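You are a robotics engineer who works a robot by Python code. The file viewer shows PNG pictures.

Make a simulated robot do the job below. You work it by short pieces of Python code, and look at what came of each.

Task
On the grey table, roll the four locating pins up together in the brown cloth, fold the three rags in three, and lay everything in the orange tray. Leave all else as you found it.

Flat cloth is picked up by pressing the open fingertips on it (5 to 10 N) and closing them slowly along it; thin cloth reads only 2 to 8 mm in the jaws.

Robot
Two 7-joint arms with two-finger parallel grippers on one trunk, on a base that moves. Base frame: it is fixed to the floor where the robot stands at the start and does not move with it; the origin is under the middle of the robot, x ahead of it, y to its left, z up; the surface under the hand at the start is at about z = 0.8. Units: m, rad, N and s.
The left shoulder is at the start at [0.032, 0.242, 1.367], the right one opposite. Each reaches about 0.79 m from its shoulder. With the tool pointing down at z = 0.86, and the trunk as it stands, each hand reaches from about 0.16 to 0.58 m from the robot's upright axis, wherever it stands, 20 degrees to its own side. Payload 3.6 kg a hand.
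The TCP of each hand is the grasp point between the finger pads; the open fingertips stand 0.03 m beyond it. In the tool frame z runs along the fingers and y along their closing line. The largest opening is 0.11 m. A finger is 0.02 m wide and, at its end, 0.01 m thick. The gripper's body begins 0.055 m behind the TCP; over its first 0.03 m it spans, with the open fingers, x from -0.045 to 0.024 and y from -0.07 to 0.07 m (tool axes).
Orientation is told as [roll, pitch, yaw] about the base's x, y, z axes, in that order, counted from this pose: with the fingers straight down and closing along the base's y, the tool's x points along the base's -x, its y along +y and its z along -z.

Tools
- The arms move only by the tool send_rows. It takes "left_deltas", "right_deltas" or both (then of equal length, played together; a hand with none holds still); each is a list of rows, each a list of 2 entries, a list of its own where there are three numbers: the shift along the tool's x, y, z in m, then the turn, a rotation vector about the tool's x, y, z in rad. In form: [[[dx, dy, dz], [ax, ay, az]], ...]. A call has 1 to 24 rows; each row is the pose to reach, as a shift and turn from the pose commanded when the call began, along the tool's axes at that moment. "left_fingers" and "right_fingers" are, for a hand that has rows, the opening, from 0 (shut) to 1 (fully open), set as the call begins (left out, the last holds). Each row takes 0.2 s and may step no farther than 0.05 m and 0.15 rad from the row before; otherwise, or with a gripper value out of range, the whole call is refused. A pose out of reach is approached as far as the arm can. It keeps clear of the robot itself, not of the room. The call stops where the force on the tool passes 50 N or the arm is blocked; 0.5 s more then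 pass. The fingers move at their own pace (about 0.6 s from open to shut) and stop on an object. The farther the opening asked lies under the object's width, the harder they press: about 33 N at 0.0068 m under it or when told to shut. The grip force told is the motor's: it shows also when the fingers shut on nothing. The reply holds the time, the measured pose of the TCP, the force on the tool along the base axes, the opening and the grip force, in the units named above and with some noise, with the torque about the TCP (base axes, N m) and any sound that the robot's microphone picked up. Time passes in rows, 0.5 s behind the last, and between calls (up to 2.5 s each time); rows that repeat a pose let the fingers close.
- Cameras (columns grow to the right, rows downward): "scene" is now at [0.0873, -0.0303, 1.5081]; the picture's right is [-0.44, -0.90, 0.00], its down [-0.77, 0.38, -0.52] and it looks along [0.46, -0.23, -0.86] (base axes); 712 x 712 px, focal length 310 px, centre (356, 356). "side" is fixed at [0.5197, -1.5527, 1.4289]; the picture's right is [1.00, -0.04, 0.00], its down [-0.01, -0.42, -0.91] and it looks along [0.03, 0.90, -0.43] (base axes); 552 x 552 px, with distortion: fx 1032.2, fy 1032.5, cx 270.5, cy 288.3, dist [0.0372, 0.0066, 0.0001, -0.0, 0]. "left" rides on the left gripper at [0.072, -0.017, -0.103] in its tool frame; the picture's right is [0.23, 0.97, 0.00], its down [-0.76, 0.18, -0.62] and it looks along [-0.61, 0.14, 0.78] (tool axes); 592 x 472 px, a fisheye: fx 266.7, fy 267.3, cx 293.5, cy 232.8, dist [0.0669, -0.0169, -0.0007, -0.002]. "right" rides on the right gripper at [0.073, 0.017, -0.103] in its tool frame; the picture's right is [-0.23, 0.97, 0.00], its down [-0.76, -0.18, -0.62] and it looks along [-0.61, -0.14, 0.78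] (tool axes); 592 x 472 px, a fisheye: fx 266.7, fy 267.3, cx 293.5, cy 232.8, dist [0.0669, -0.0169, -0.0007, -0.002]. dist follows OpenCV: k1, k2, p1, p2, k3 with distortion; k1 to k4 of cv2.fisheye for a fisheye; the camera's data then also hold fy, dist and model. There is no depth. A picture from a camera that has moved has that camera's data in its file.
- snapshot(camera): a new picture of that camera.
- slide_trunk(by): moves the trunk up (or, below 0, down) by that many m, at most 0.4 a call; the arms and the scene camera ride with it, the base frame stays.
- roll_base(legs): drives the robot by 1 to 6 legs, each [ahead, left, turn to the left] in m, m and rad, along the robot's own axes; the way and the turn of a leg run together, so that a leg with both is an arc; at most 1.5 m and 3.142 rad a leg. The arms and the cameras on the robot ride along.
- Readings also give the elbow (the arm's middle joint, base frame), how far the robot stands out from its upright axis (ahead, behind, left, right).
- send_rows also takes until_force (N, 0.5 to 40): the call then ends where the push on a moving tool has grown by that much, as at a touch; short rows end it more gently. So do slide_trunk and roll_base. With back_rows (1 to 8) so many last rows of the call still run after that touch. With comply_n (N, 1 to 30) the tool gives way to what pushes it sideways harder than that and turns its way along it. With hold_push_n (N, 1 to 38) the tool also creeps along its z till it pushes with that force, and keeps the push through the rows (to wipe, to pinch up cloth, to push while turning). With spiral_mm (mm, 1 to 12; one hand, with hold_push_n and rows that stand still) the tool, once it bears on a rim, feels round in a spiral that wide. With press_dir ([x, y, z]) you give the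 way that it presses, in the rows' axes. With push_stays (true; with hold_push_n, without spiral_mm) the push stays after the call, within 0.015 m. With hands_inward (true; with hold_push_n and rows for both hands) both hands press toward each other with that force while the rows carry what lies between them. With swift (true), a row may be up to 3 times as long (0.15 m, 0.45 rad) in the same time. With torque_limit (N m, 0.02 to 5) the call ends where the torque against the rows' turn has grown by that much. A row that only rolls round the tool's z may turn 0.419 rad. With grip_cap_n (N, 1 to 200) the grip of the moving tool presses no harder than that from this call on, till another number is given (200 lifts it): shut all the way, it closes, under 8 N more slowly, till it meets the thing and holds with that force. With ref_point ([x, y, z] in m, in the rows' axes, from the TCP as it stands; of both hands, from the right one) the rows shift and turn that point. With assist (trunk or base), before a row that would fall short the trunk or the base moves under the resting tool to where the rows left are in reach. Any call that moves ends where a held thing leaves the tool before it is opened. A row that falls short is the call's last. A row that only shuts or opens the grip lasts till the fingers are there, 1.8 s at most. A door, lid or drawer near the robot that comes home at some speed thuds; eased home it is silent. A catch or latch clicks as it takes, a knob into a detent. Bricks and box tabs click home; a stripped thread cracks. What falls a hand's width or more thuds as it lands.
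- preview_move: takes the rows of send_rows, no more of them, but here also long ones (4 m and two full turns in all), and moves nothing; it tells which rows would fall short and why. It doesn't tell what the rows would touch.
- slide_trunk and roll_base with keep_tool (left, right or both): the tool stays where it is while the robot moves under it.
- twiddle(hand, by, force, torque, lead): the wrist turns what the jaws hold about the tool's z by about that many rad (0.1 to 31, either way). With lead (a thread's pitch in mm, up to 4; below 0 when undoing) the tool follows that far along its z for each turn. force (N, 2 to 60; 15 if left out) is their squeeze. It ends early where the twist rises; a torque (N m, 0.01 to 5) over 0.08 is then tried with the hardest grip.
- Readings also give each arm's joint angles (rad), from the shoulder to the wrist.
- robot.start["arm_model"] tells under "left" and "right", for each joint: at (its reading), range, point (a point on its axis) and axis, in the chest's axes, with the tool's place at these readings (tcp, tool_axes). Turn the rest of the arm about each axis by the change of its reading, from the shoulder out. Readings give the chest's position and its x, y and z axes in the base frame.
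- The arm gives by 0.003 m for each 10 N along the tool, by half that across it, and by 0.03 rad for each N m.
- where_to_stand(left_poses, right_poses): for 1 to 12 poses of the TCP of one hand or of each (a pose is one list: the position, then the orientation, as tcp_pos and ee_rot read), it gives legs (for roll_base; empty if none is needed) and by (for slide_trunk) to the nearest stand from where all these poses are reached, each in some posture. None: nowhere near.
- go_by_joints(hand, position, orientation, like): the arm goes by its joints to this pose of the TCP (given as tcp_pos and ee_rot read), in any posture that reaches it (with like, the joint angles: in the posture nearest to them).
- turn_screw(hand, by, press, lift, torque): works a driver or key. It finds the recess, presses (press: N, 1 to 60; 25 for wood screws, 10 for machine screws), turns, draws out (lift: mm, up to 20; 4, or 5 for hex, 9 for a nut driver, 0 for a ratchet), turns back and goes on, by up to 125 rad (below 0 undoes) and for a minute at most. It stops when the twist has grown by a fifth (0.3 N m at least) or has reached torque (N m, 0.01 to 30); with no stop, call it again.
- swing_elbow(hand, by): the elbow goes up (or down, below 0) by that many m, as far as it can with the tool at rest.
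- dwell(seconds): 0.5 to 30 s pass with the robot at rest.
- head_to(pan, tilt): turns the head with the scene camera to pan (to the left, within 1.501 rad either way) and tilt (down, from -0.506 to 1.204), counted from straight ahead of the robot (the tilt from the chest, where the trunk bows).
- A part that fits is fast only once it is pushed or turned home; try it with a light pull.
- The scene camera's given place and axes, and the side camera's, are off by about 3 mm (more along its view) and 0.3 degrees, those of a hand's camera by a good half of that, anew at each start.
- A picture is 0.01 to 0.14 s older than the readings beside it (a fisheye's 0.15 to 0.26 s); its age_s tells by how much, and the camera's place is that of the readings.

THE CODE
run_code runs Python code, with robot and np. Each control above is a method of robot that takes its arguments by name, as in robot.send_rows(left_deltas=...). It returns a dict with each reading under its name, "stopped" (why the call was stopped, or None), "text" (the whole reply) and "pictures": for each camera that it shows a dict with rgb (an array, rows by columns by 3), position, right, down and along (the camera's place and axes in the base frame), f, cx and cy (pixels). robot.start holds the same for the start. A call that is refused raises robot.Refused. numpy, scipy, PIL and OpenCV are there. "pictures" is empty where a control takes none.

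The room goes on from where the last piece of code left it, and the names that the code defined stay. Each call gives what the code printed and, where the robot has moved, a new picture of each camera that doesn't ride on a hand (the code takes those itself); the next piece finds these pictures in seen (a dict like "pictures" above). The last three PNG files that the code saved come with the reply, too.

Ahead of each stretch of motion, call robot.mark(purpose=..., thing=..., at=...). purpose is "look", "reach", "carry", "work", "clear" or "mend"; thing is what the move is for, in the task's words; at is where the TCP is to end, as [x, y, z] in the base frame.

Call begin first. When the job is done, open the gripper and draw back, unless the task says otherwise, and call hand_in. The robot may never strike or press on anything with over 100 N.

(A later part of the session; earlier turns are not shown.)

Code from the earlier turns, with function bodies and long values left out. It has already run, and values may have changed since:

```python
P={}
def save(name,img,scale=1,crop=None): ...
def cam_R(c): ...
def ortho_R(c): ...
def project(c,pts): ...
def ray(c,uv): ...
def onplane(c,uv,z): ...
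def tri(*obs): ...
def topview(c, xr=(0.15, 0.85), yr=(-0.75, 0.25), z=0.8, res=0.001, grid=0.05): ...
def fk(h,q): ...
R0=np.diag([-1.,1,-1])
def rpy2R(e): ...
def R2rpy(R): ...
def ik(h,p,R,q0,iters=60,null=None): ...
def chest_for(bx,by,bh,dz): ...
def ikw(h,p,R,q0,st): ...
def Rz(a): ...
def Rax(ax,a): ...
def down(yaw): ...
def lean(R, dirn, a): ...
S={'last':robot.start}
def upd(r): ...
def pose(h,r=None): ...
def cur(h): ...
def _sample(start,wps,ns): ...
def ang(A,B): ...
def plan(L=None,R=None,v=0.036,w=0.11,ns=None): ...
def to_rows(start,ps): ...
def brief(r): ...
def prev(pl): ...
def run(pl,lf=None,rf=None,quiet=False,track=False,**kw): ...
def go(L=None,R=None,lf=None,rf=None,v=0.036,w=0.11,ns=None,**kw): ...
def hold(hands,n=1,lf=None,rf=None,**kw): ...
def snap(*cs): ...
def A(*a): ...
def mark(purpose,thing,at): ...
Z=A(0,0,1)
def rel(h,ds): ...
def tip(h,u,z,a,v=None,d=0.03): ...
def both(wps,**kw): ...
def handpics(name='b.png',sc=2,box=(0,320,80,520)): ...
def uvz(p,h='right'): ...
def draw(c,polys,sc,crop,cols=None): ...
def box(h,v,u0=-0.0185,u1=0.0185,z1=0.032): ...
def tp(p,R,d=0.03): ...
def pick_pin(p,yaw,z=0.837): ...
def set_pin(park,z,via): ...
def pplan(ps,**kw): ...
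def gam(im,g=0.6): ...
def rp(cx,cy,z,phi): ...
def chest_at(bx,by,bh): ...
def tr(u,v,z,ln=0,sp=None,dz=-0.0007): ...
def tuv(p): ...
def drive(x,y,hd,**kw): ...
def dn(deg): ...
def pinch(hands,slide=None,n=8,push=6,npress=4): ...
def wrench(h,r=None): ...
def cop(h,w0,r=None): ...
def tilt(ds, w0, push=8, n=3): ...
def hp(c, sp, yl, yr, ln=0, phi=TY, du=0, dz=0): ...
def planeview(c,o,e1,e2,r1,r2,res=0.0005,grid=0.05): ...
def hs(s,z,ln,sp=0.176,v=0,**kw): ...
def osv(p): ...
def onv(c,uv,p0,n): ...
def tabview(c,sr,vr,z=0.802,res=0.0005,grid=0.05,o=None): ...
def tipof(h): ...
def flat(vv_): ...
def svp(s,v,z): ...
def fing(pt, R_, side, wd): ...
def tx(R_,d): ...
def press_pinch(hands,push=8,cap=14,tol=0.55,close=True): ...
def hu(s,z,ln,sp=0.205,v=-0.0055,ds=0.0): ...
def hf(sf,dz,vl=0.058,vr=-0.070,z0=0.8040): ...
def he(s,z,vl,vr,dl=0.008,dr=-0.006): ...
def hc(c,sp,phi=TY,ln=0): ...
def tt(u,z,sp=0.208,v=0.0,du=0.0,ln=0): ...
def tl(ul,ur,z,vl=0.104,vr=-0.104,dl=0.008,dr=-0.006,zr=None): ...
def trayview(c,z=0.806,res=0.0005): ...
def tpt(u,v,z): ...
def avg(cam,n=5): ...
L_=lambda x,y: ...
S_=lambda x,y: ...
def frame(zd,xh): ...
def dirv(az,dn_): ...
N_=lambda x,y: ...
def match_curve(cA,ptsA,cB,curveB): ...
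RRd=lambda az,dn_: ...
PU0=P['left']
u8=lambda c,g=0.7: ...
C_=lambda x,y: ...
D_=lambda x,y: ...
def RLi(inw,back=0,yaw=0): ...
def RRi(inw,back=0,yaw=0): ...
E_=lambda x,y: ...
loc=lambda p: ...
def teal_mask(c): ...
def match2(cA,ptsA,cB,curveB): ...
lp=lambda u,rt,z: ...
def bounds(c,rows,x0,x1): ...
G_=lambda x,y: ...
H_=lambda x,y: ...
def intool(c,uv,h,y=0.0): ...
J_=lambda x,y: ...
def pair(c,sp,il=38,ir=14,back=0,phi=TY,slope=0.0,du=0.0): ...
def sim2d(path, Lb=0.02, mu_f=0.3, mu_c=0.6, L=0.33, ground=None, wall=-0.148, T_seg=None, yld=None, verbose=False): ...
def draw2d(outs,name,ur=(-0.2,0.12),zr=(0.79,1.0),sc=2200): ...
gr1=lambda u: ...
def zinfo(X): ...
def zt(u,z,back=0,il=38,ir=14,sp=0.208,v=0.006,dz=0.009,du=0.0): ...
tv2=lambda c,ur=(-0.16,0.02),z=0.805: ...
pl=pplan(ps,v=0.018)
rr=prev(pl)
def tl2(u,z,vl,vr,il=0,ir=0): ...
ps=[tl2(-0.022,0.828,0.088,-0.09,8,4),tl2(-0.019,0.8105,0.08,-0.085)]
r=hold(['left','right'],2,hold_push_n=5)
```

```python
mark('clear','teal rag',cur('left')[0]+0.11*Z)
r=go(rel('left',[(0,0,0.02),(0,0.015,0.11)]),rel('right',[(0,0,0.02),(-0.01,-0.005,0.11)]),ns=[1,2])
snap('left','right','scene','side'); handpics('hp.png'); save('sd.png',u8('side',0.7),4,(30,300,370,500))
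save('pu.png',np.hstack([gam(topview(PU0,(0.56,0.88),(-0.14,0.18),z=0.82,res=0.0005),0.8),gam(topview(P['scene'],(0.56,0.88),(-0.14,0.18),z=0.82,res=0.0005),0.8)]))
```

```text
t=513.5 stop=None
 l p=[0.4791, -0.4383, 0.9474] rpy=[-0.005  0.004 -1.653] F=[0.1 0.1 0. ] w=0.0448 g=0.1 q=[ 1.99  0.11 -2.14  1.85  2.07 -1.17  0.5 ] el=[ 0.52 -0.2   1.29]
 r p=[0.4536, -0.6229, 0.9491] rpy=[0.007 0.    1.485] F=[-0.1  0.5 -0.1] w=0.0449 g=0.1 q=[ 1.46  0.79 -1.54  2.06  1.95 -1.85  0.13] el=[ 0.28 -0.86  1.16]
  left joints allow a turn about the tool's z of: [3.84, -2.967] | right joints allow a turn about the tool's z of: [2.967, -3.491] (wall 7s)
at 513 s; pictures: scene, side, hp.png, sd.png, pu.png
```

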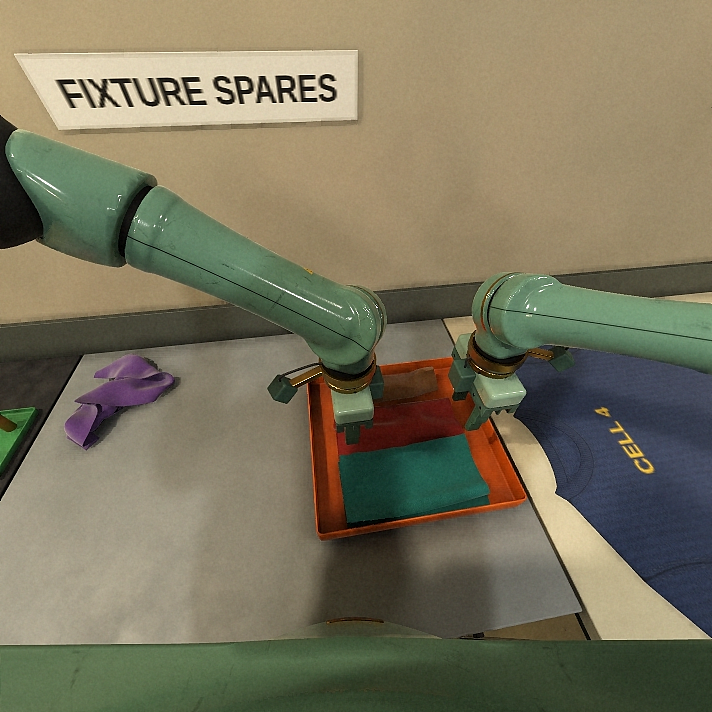

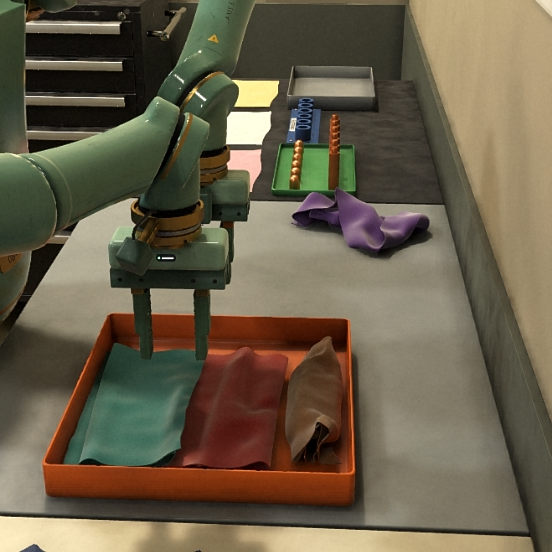

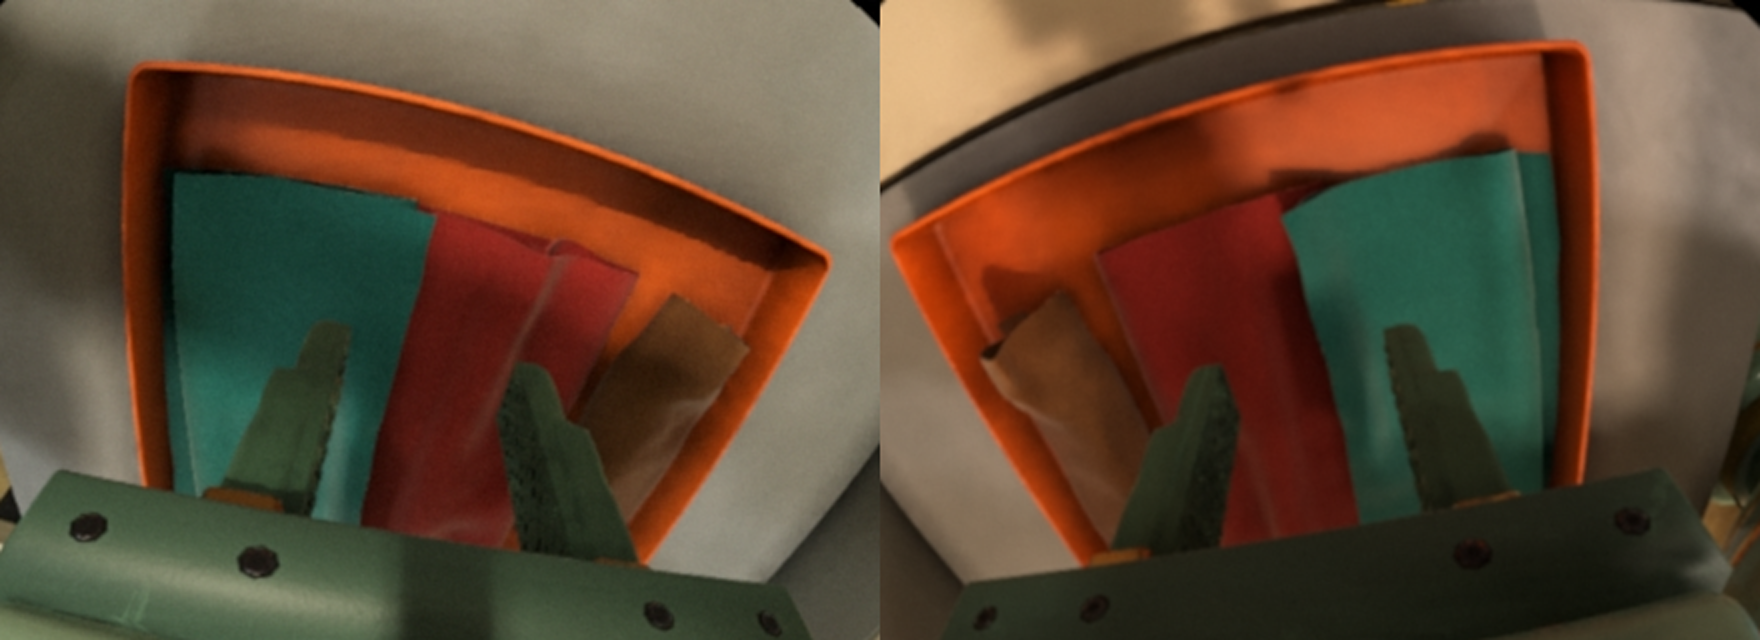

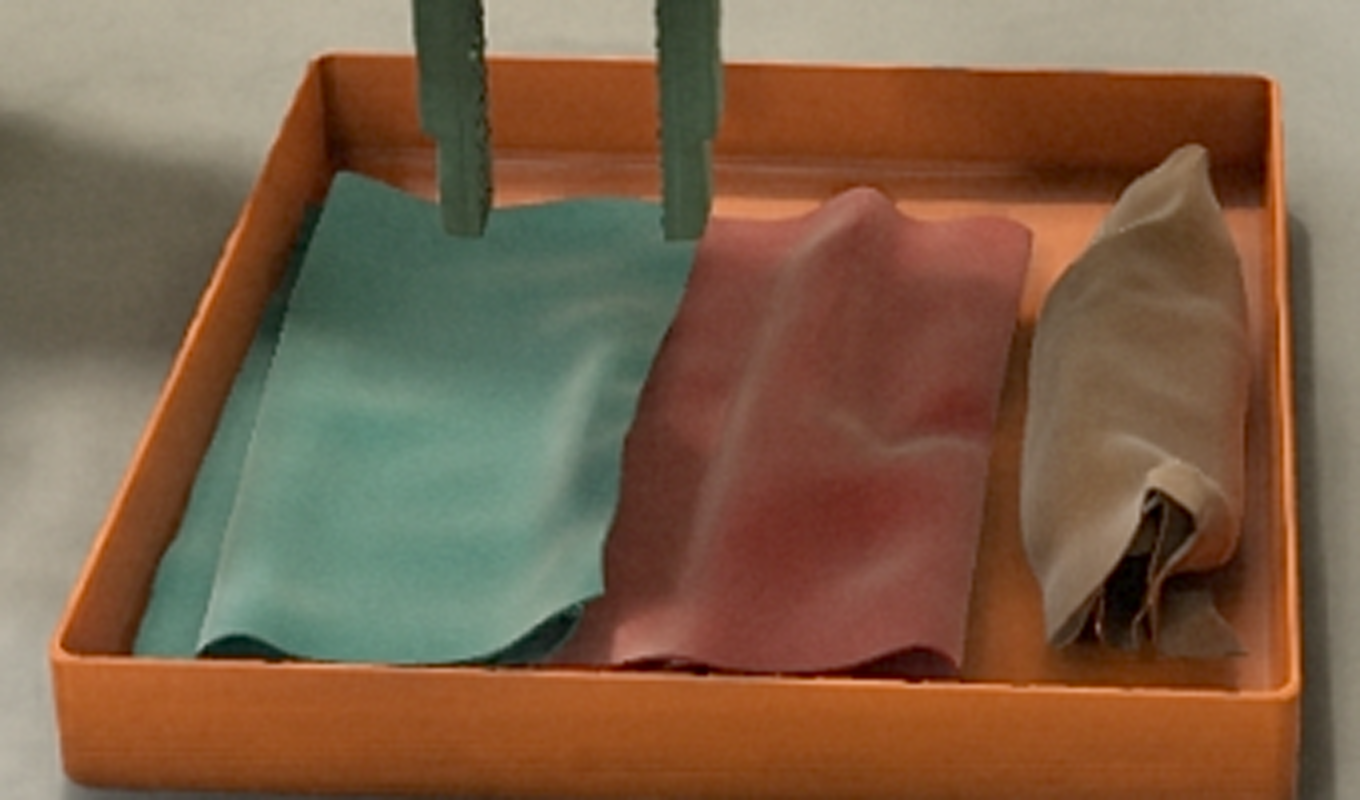

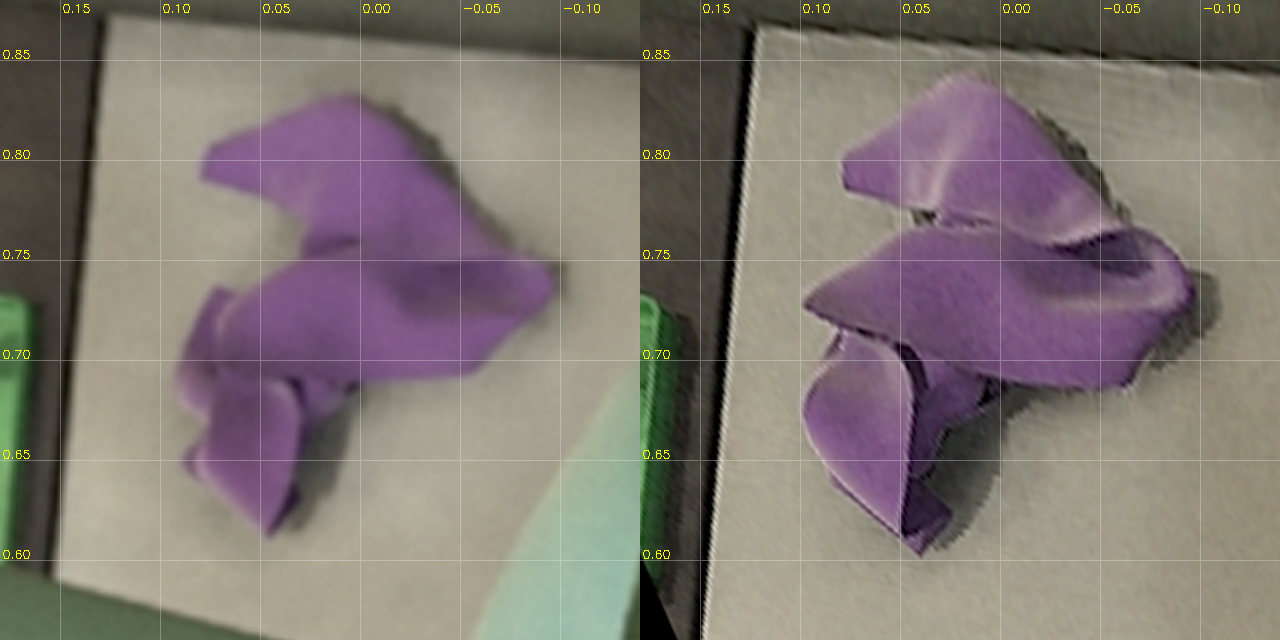

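```python
SC0=P['scene']
mark('reach','purple rag',A(0.46,-0.165,0.947))
r=drive(0.08,-0.14,-0.09)
avg('scene',4); avg('side',4); avg('left',4)
save('sc.png',u8('scene',0.6),9,(200,310,340,430)); save('sd.png',u8('side',0.6),9,(283,178,440,265)); save('l.png',u8('left',0.7),2)
```

```text
t=515.4 stop=None
 l p=[0.4668, -0.1696, 0.9467] rpy=[-0.007  0.005 -1.503] F=[0.4 0.1 0. ] w=0.0448 g=0.1 q=[ 1.99  0.11 -2.14  1.84  2.07 -1.17  0.5 ] el=[0.47 0.08 1.29]
 r p=[0.4696, -0.3556, 0.9489] rpy=[0.009 0.    1.634] F=[-0.1 -0.2  0.2] w=0.0449 g=0.0 q=[ 1.46  0.79 -1.54  2.06  1.95 -1.85  0.13] el=[ 0.34 -0.61  1.16]
base [0.0809, -0.1451, -0.089]
at 515 s; pictures: scene, side, sc.png, sd.png, l.png
```

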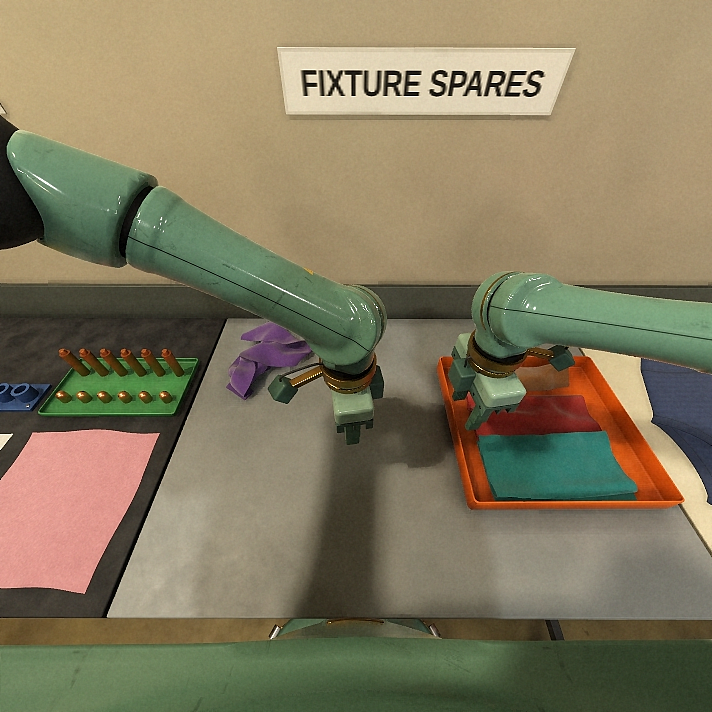

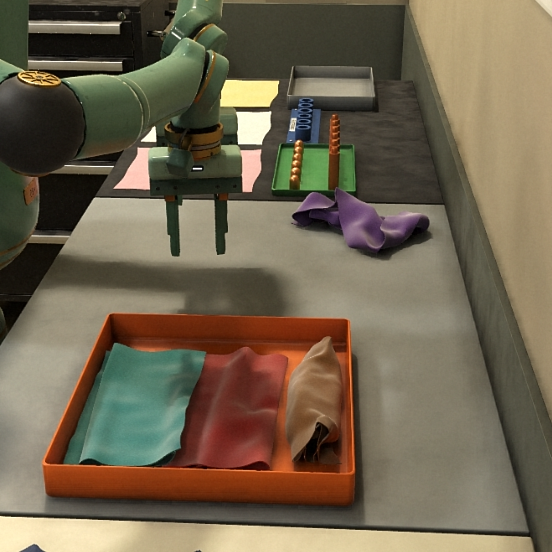

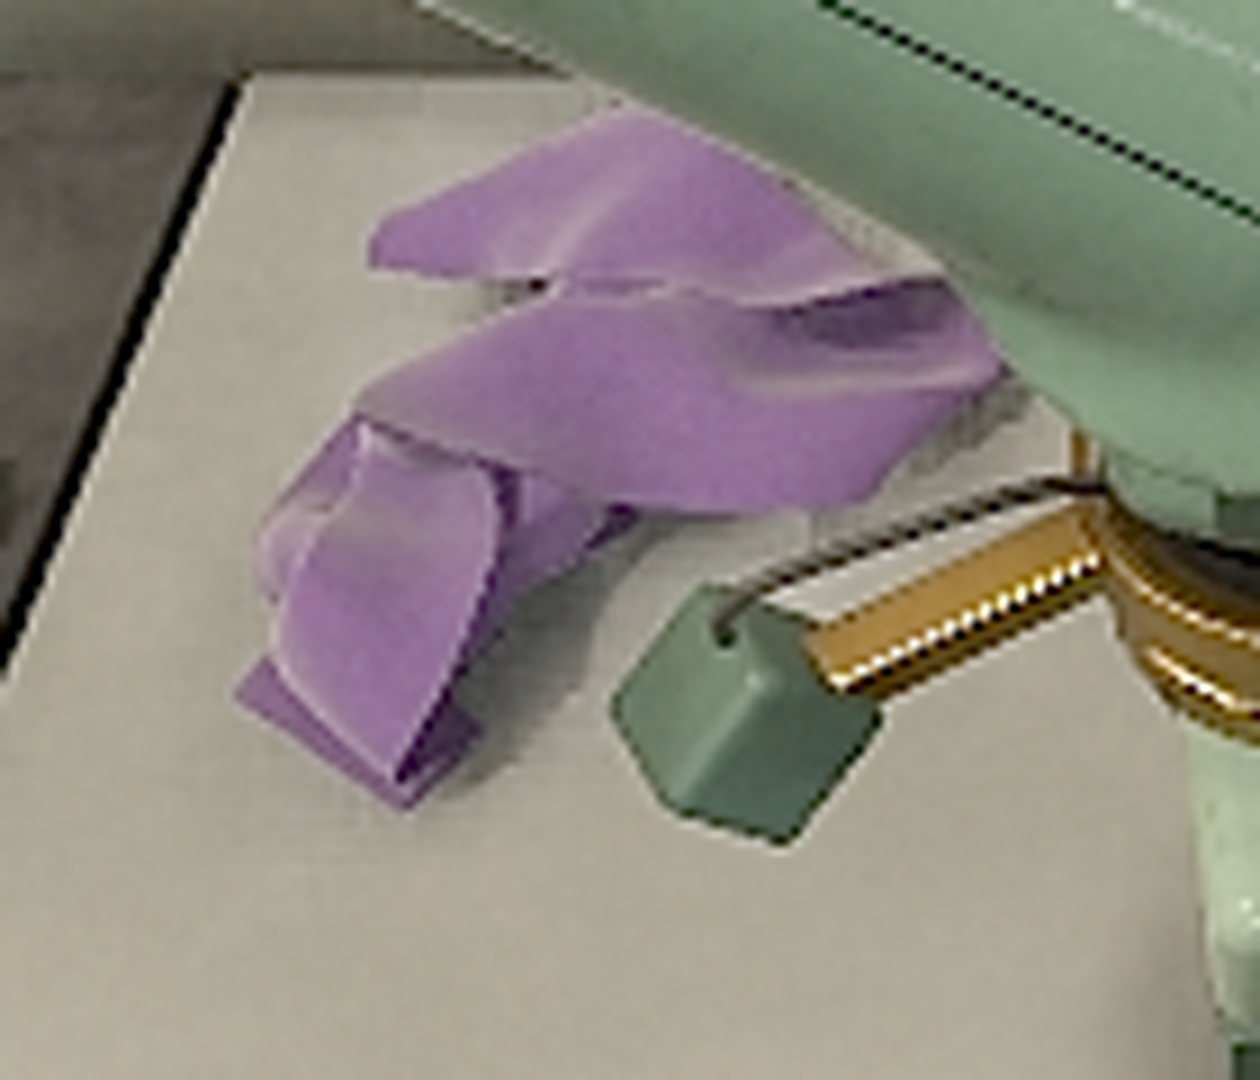

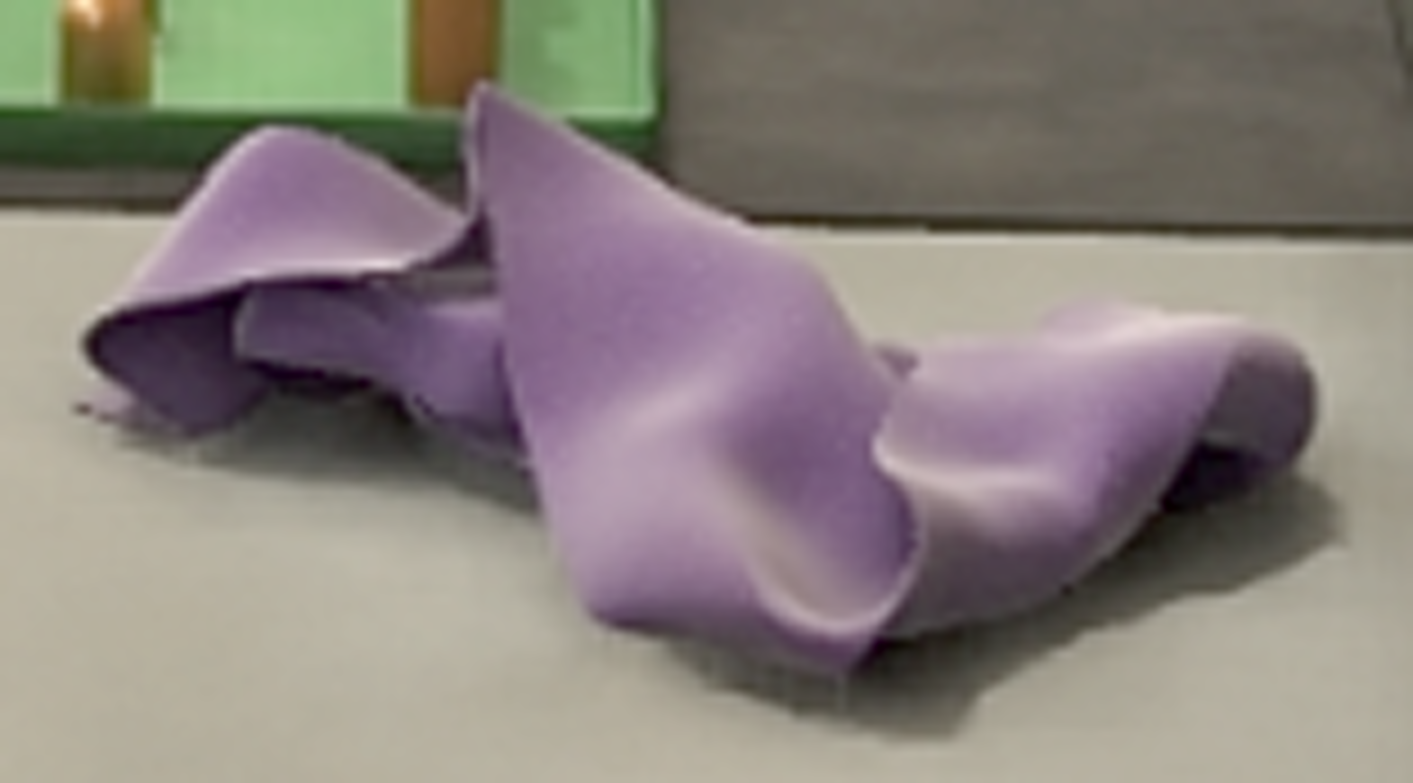

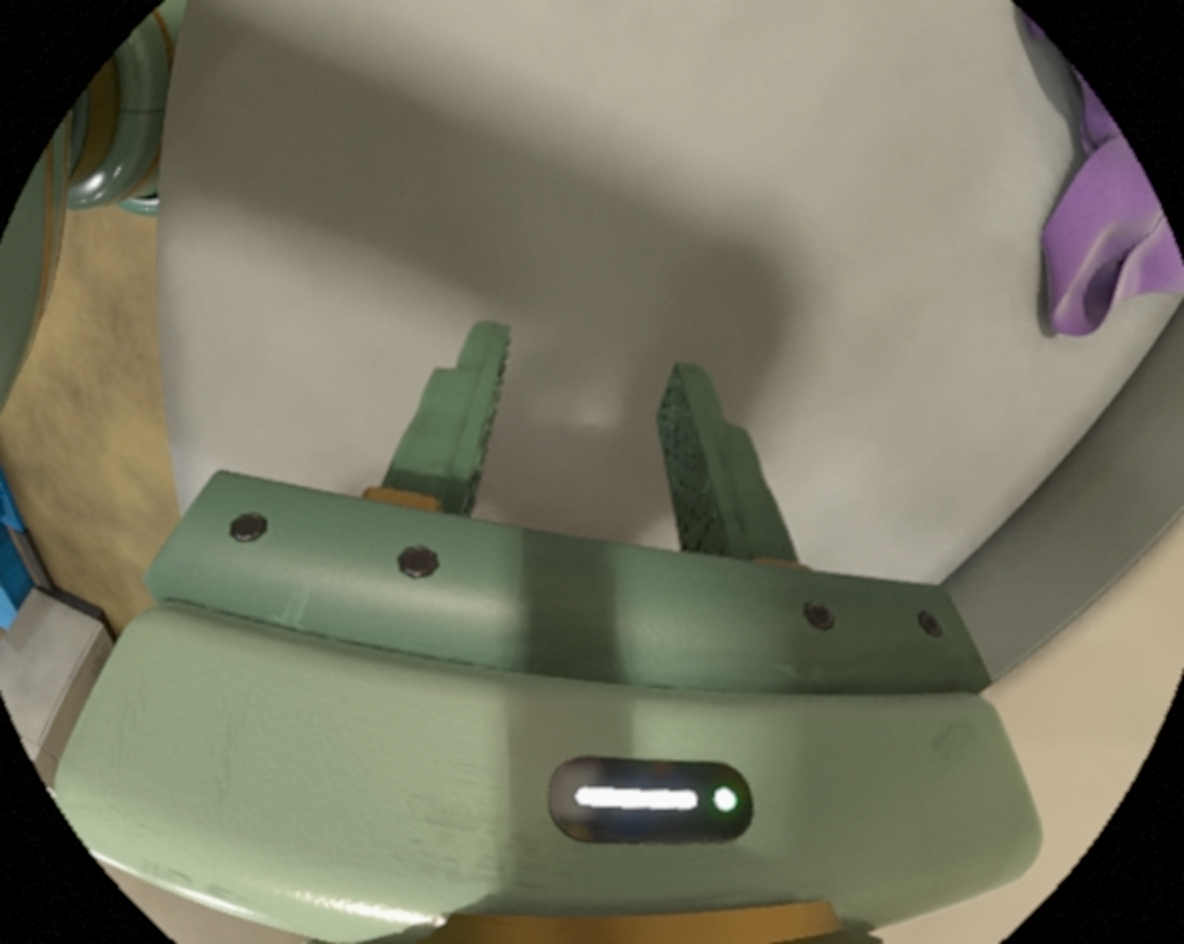

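```python
C_=lambda x,y:(200+x/9-0.44,310+y/9-0.44); D_=lambda x,y:(283+x/9-0.44,178+y/9-0.44)
for n,a,b in [('corner',(405,808),(78,410)),('bend',(480,735),(185,430)),('tube tip',(398,780),(85,342)),('edge mid',(470,620),(250,282)),('edge far',(497,510),(400,270)),('ridge',(278,640),(275,128)),('peak',(355,415),(485,85))]:
    print(n,tri((P['scene'],C_(*a)),(P['side'],D_(*b))))
def q7(p,R_):
    from scipy.spatial.transform import Rotation as Ro
    return list(map(float,p))+list(map(float,Ro.from_matrix(R_@R0.T).as_euler('xyz')))
print(q7(*pose('left')),S['last']['left_ee_rot'])
for az,dn_ in ((50,40),(65,40),(80,40)):
    for sg in (1,-1):
        zt_=dirv(az,dn_); Rr=frame(zt_,sg*np.cross(zt_,Z))
        g=tp(A(0.64,0.05,0.832),Rr)
        w=robot.where_to_stand(right_poses=[q7(*g)]); print(az,sg,w['text'][:150])
```

```text
corner (array([0.614, 0.051, 0.798]), [0.0044, 0.0044])
bend (array([0.633, 0.035, 0.8  ]), [0.0043, 0.0043])
tube tip (array([0.614, 0.05 , 0.811]), [0.0033, 0.0033])
edge mid (array([0.644, 0.031, 0.831]), [0.0046, 0.0046])
edge far (array([0.672, 0.027, 0.836]), [0.0061, 0.0061])
ridge (array([0.646, 0.076, 0.838]), [0.0032, 0.0032])
peak (array([0.688, 0.057, 0.858]), [0.0042, 0.0042])
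[0.4668, -0.1696, 0.9467, -0.006999999999999895, 0.0050000000000003375, -1.503] [-0.007, 0.005, -1.503]
50 1 legs: [[0.0, 0.075, 0.0], [0.0, 0.0, 0.262]]
by: 0.0
50 -1 legs: [[0.0, 0.075, 0.0], [0.0, 0.0, 0.262]]
by: 0.0
65 1 legs: [[0.0, 0.0, 0.262]]
by: -0.1
65 -1 legs: [[0.0, 0.0, 0.262]]
by: -0.1
80 1 legs: [[0.0, 0.0, 0.262]]
by: -0.1
80 -1 legs: [[0.0, 0.0, 0.262]]
by: -0.1
at 515 s; pictures: scene, side
```

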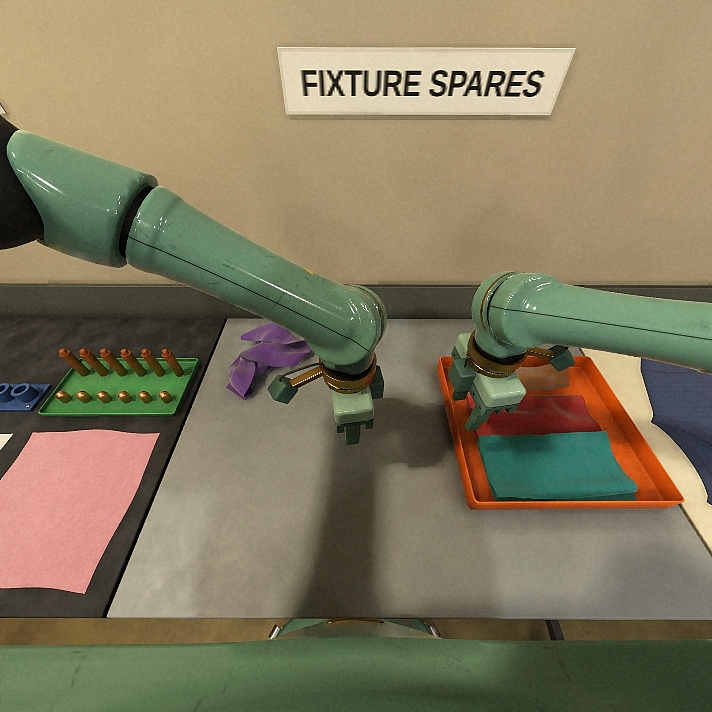

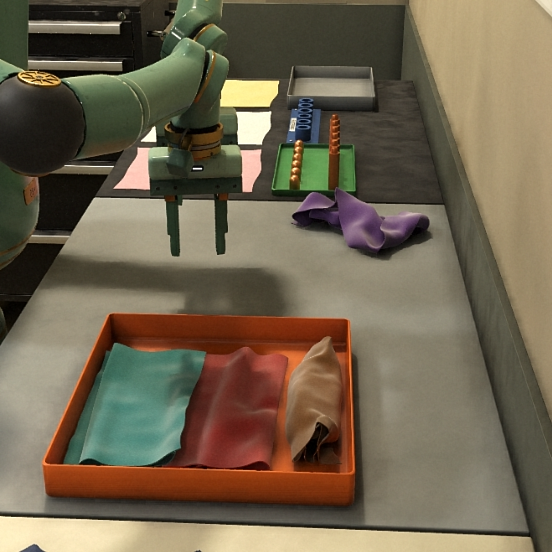

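```python
pk=A(0.688,0.057,0.858)
for n,a,b in [('fold far',(545,295),(790,255)),('right sheet edge',(500,465),(505,320)),('right sheet low',(860,500),(590,610))]:
    print(n,tri((P['scene'],C_(*a)),(P['side'],D_(*b))))
SC1=P['scene']; SD1=P['side']
RK=frame(dirv(-20,52),dirv(-20,-38))
tipK=pk+0.02*RK[:,2]
pre=tp(tipK-0.075*RK[:,2],RK)
pl=plan(L=[(A(0.55,-0.03,0.975),frame(dirv(-60,72),dirv(35,0))),pre],v=0.04,w=0.135); rr=prev(pl); print(pre[0])
```

```text
fold far (array([0.741, 0.022, 0.839]), [0.0057, 0.0057])
right sheet edge (array([0.693, 0.03 , 0.826]), [0.008, 0.008])
right sheet low (array([ 0.698, -0.055,  0.801]), [0.0045, 0.0045])
preview n=19: every row is in reach
[0.639 0.075 0.925]
at 515 s; pictures: scene, side
```

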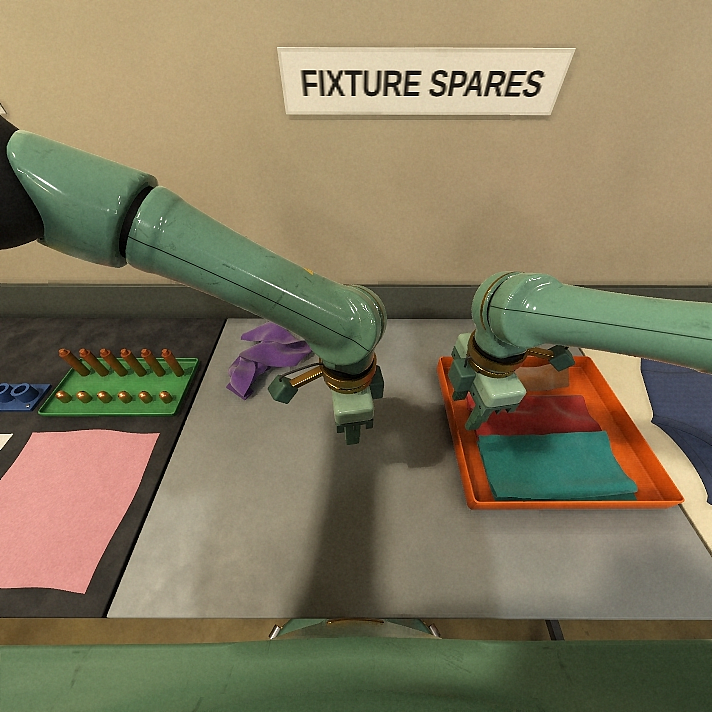

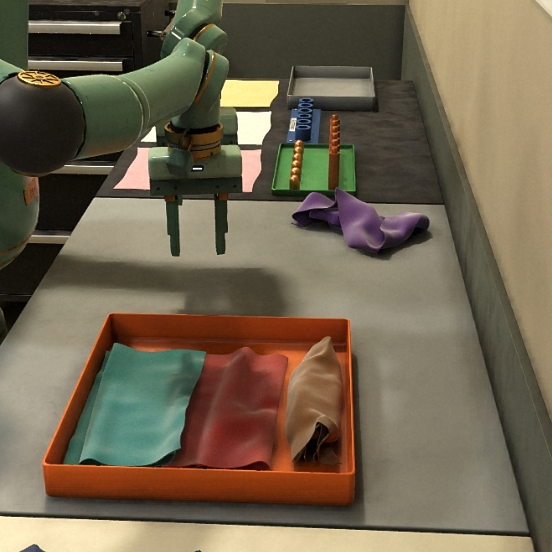

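```python
RK=frame(dirv(-30,48),dirv(-30,-42))
tipK=pk+0.02*RK[:,2]
pre=tp(tipK-0.07*RK[:,2],RK)
pl=plan(L=[(A(0.55,-0.02,0.97),frame(dirv(-70,70),dirv(30,0))),pre],v=0.04,w=0.14); rr=prev(pl)
if 'every row' in rr['text']:
    mark('reach','purple rag',tp(tipK,RK)[0]); r=run(pl,lf=0.04)
    avg('left',4); save('l.png',u8('left',0.65),4,(120,20,470,290))
```

```text
preview n=21: every row is in reach
t=520.0 stop=None
 l p=[0.6414, 0.0855, 0.9176] rpy=[0.004 0.731 2.62 ] F=[ 1.8 -0.2  0. ] w=0.0398 g=0.0 q=[ 1.59  1.08 -1.96  1.87  0.95 -0.6  -2.16] el=[0.36 0.34 1.19]
 r p=[0.4692, -0.3543, 0.9495] rpy=[0.009 0.002 1.634] F=[-0.1  0.1  0.1] w=0.0449 g=0.0 q=[ 1.46  0.79 -1.54  2.06  1.95 -1.85  0.13] el=[ 0.33 -0.61  1.16]
  left joints allow a turn about the tool's z of: [1.396, -5.585] (wall 4s)
at 520 s; pictures: scene, side, l.png
```

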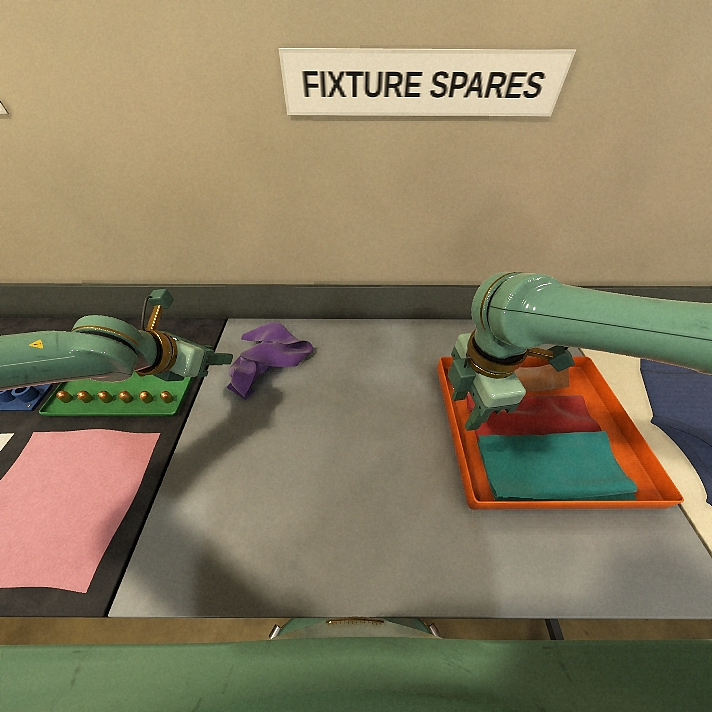

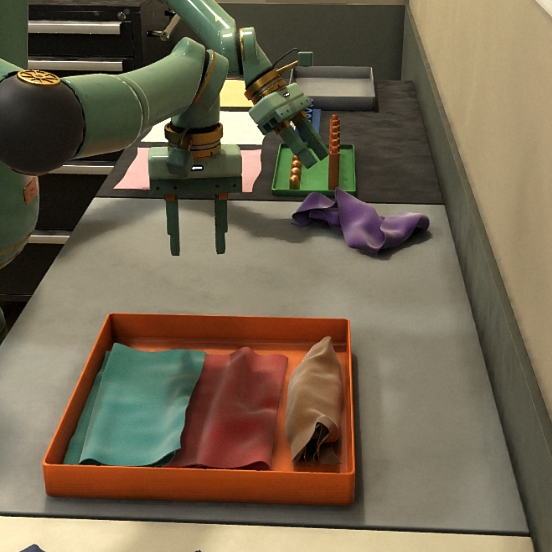

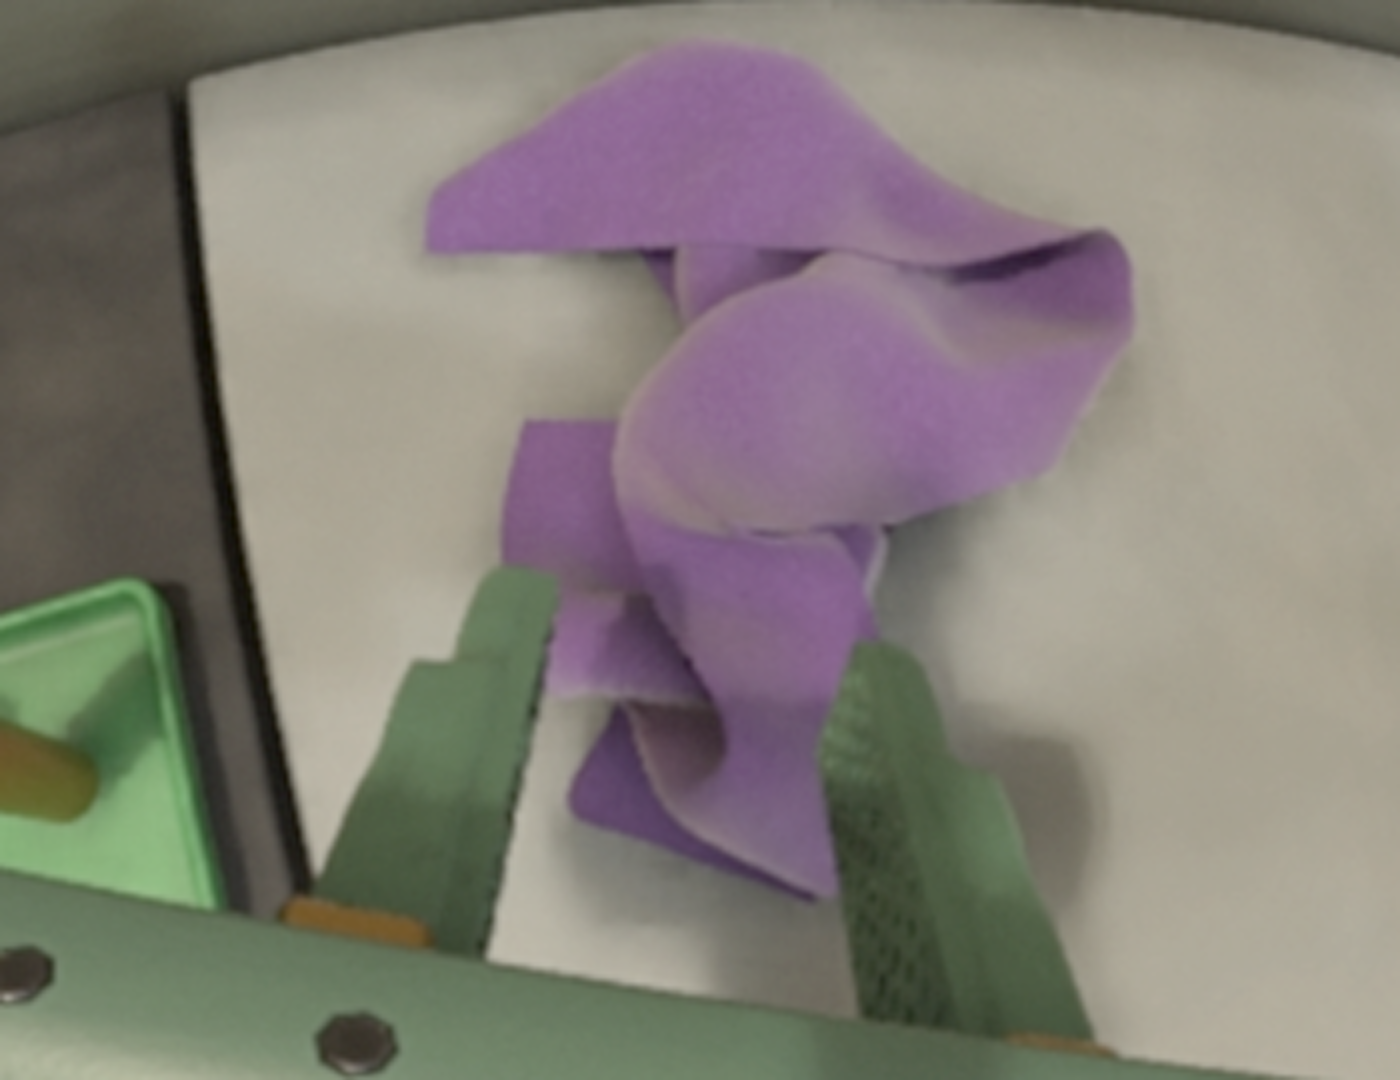

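```python
M_=lambda x,y:(120+x/4-0.375,20+y/4-0.375)
print((project(P['left'],np.array([pk,A(0.741,0.022,0.839),A(0.693,0.03,0.826),A(0.646,0.076,0.838)]))-np.array([120,20]))*4)
for pt in [(618,470),(630,500),(655,515)]: print(pt,tri((P['left'],M_(*pt)),(SD1,D_(485,85))), tri((P['left'],M_(*pt)),(SC1,C_(355,415))))
print('flat corner',onplane(P['left'],M_(527,420),0.802))
save('l.png',u8('left',0.65),10,(240,90,360,220))
```

```text
[[703.065 543.45 ]
 [754.206 309.839]
 [785.992 535.862]
 [670.214 802.934]]
(618, 470) (array([0.696, 0.067, 0.856]), [0.0107, 0.0107]) (array([0.711, 0.065, 0.842]), [0.0021, 0.0021])
(630, 500) (array([0.693, 0.067, 0.854]), [0.0077, 0.0077]) (array([0.704, 0.064, 0.846]), [0.0002, 0.0002])
(655, 515) (array([0.691, 0.063, 0.855]), [0.0057, 0.0057]) (array([0.698, 0.062, 0.853]), [0.0005, 0.0005])
flat corner [0.747 0.072 0.802]
at 520 s; pictures: l.png
```

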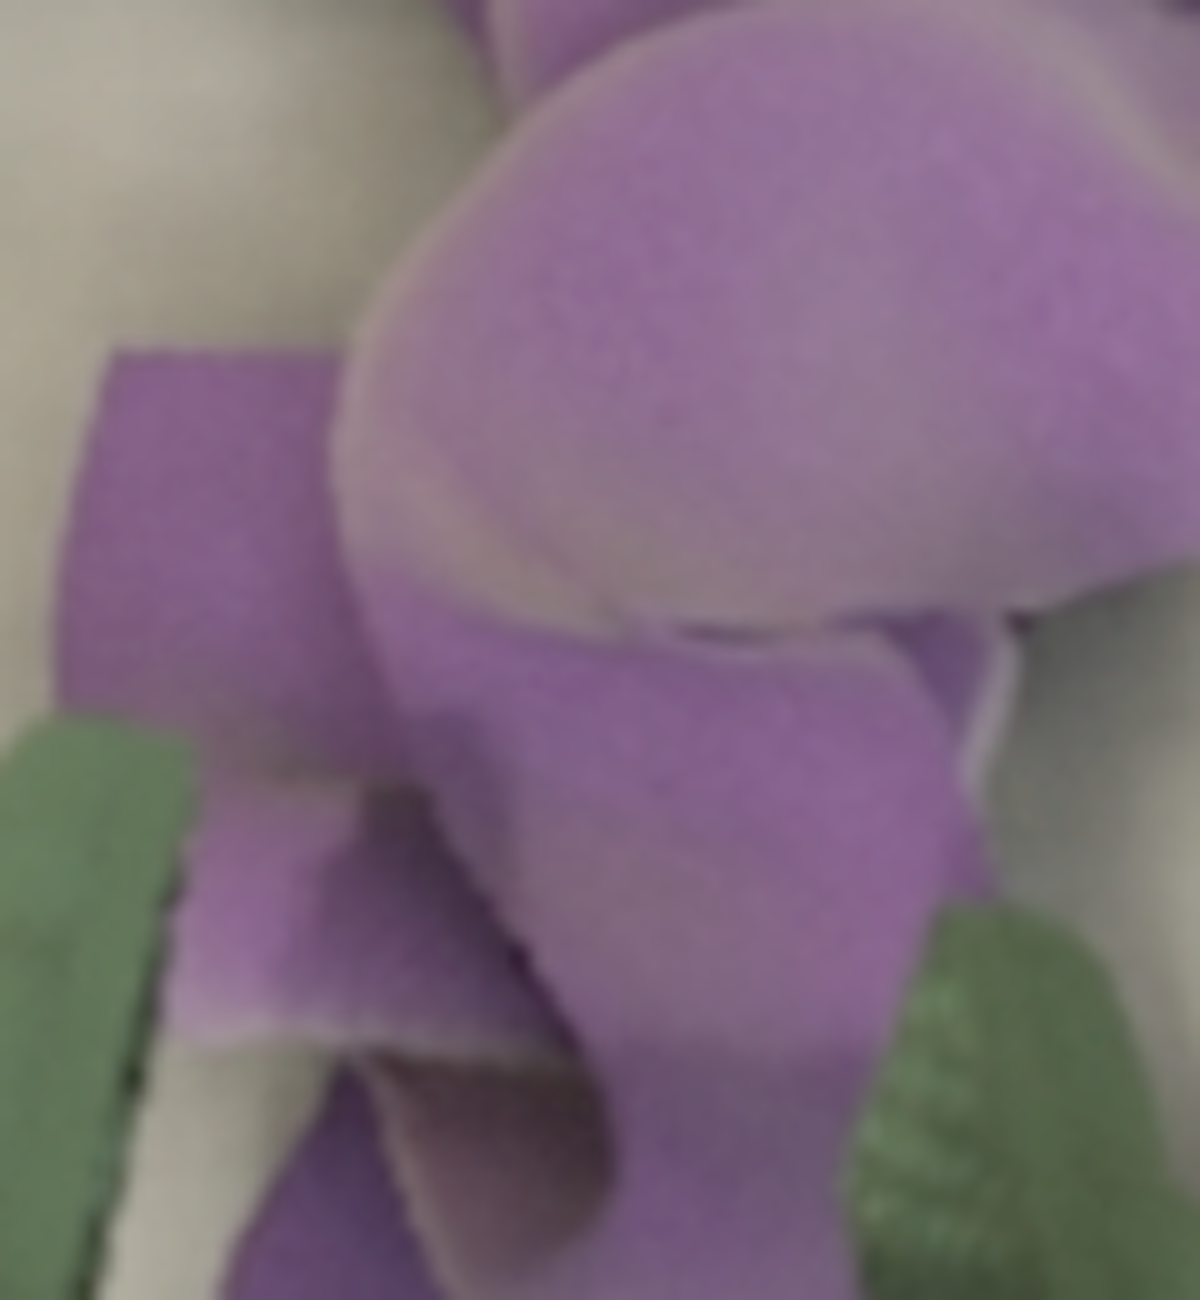

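```python
p1=tri((P['left'],(302.5,153)),(SD1,D_(485,85))); p2=tri((P['left'],(302.5,153)),(SC1,C_(355,415))); print(p1,p2)
pk=A(0.688,0.054,0.860)
RK=frame(dirv(-15,50),dirv(-15,-40))
tipK=pk+0.021*RK[:,2]+0.002*RK[:,0]
mark('reach','purple rag',tp(tipK,RK)[0])
r=go([tp(tipK-0.03*RK[:,2],RK),tp(tipK,RK)],None,ns=[2,2])
avg('left',3); snap('side'); save('l.png',u8('left',0.65),5,(170,60,430,280)); save('sd.png',u8('side',0.6),8,(283,150,440,265))
```

```text
(array([0.686, 0.052, 0.858]), [0.0021, 0.0021]) (array([0.685, 0.055, 0.868]), [0.0007, 0.0007])
t=521.4 stop=None
 l p=[0.6846, 0.0547, 0.8681] rpy=[0.    0.703 2.879] F=[ 1.5 -0.6 -0.5] w=0.0398 g=0.2 q=[ 1.42  0.83 -1.85  1.65  0.8  -0.81 -1.72] el=[0.4  0.29 1.15]
 r p=[0.4692, -0.3544, 0.9495] rpy=[0.009 0.002 1.634] F=[-0.1  0.1  0.1] w=0.0449 g=0.1 q=[ 1.46  0.79 -1.54  2.06  1.95 -1.85  0.13] el=[ 0.33 -0.61  1.16]
  left joints allow a turn about the tool's z of: [1.92, -6.109] (wall 3s)
at 521 s; pictures: scene, side, l.png, sd.png
```

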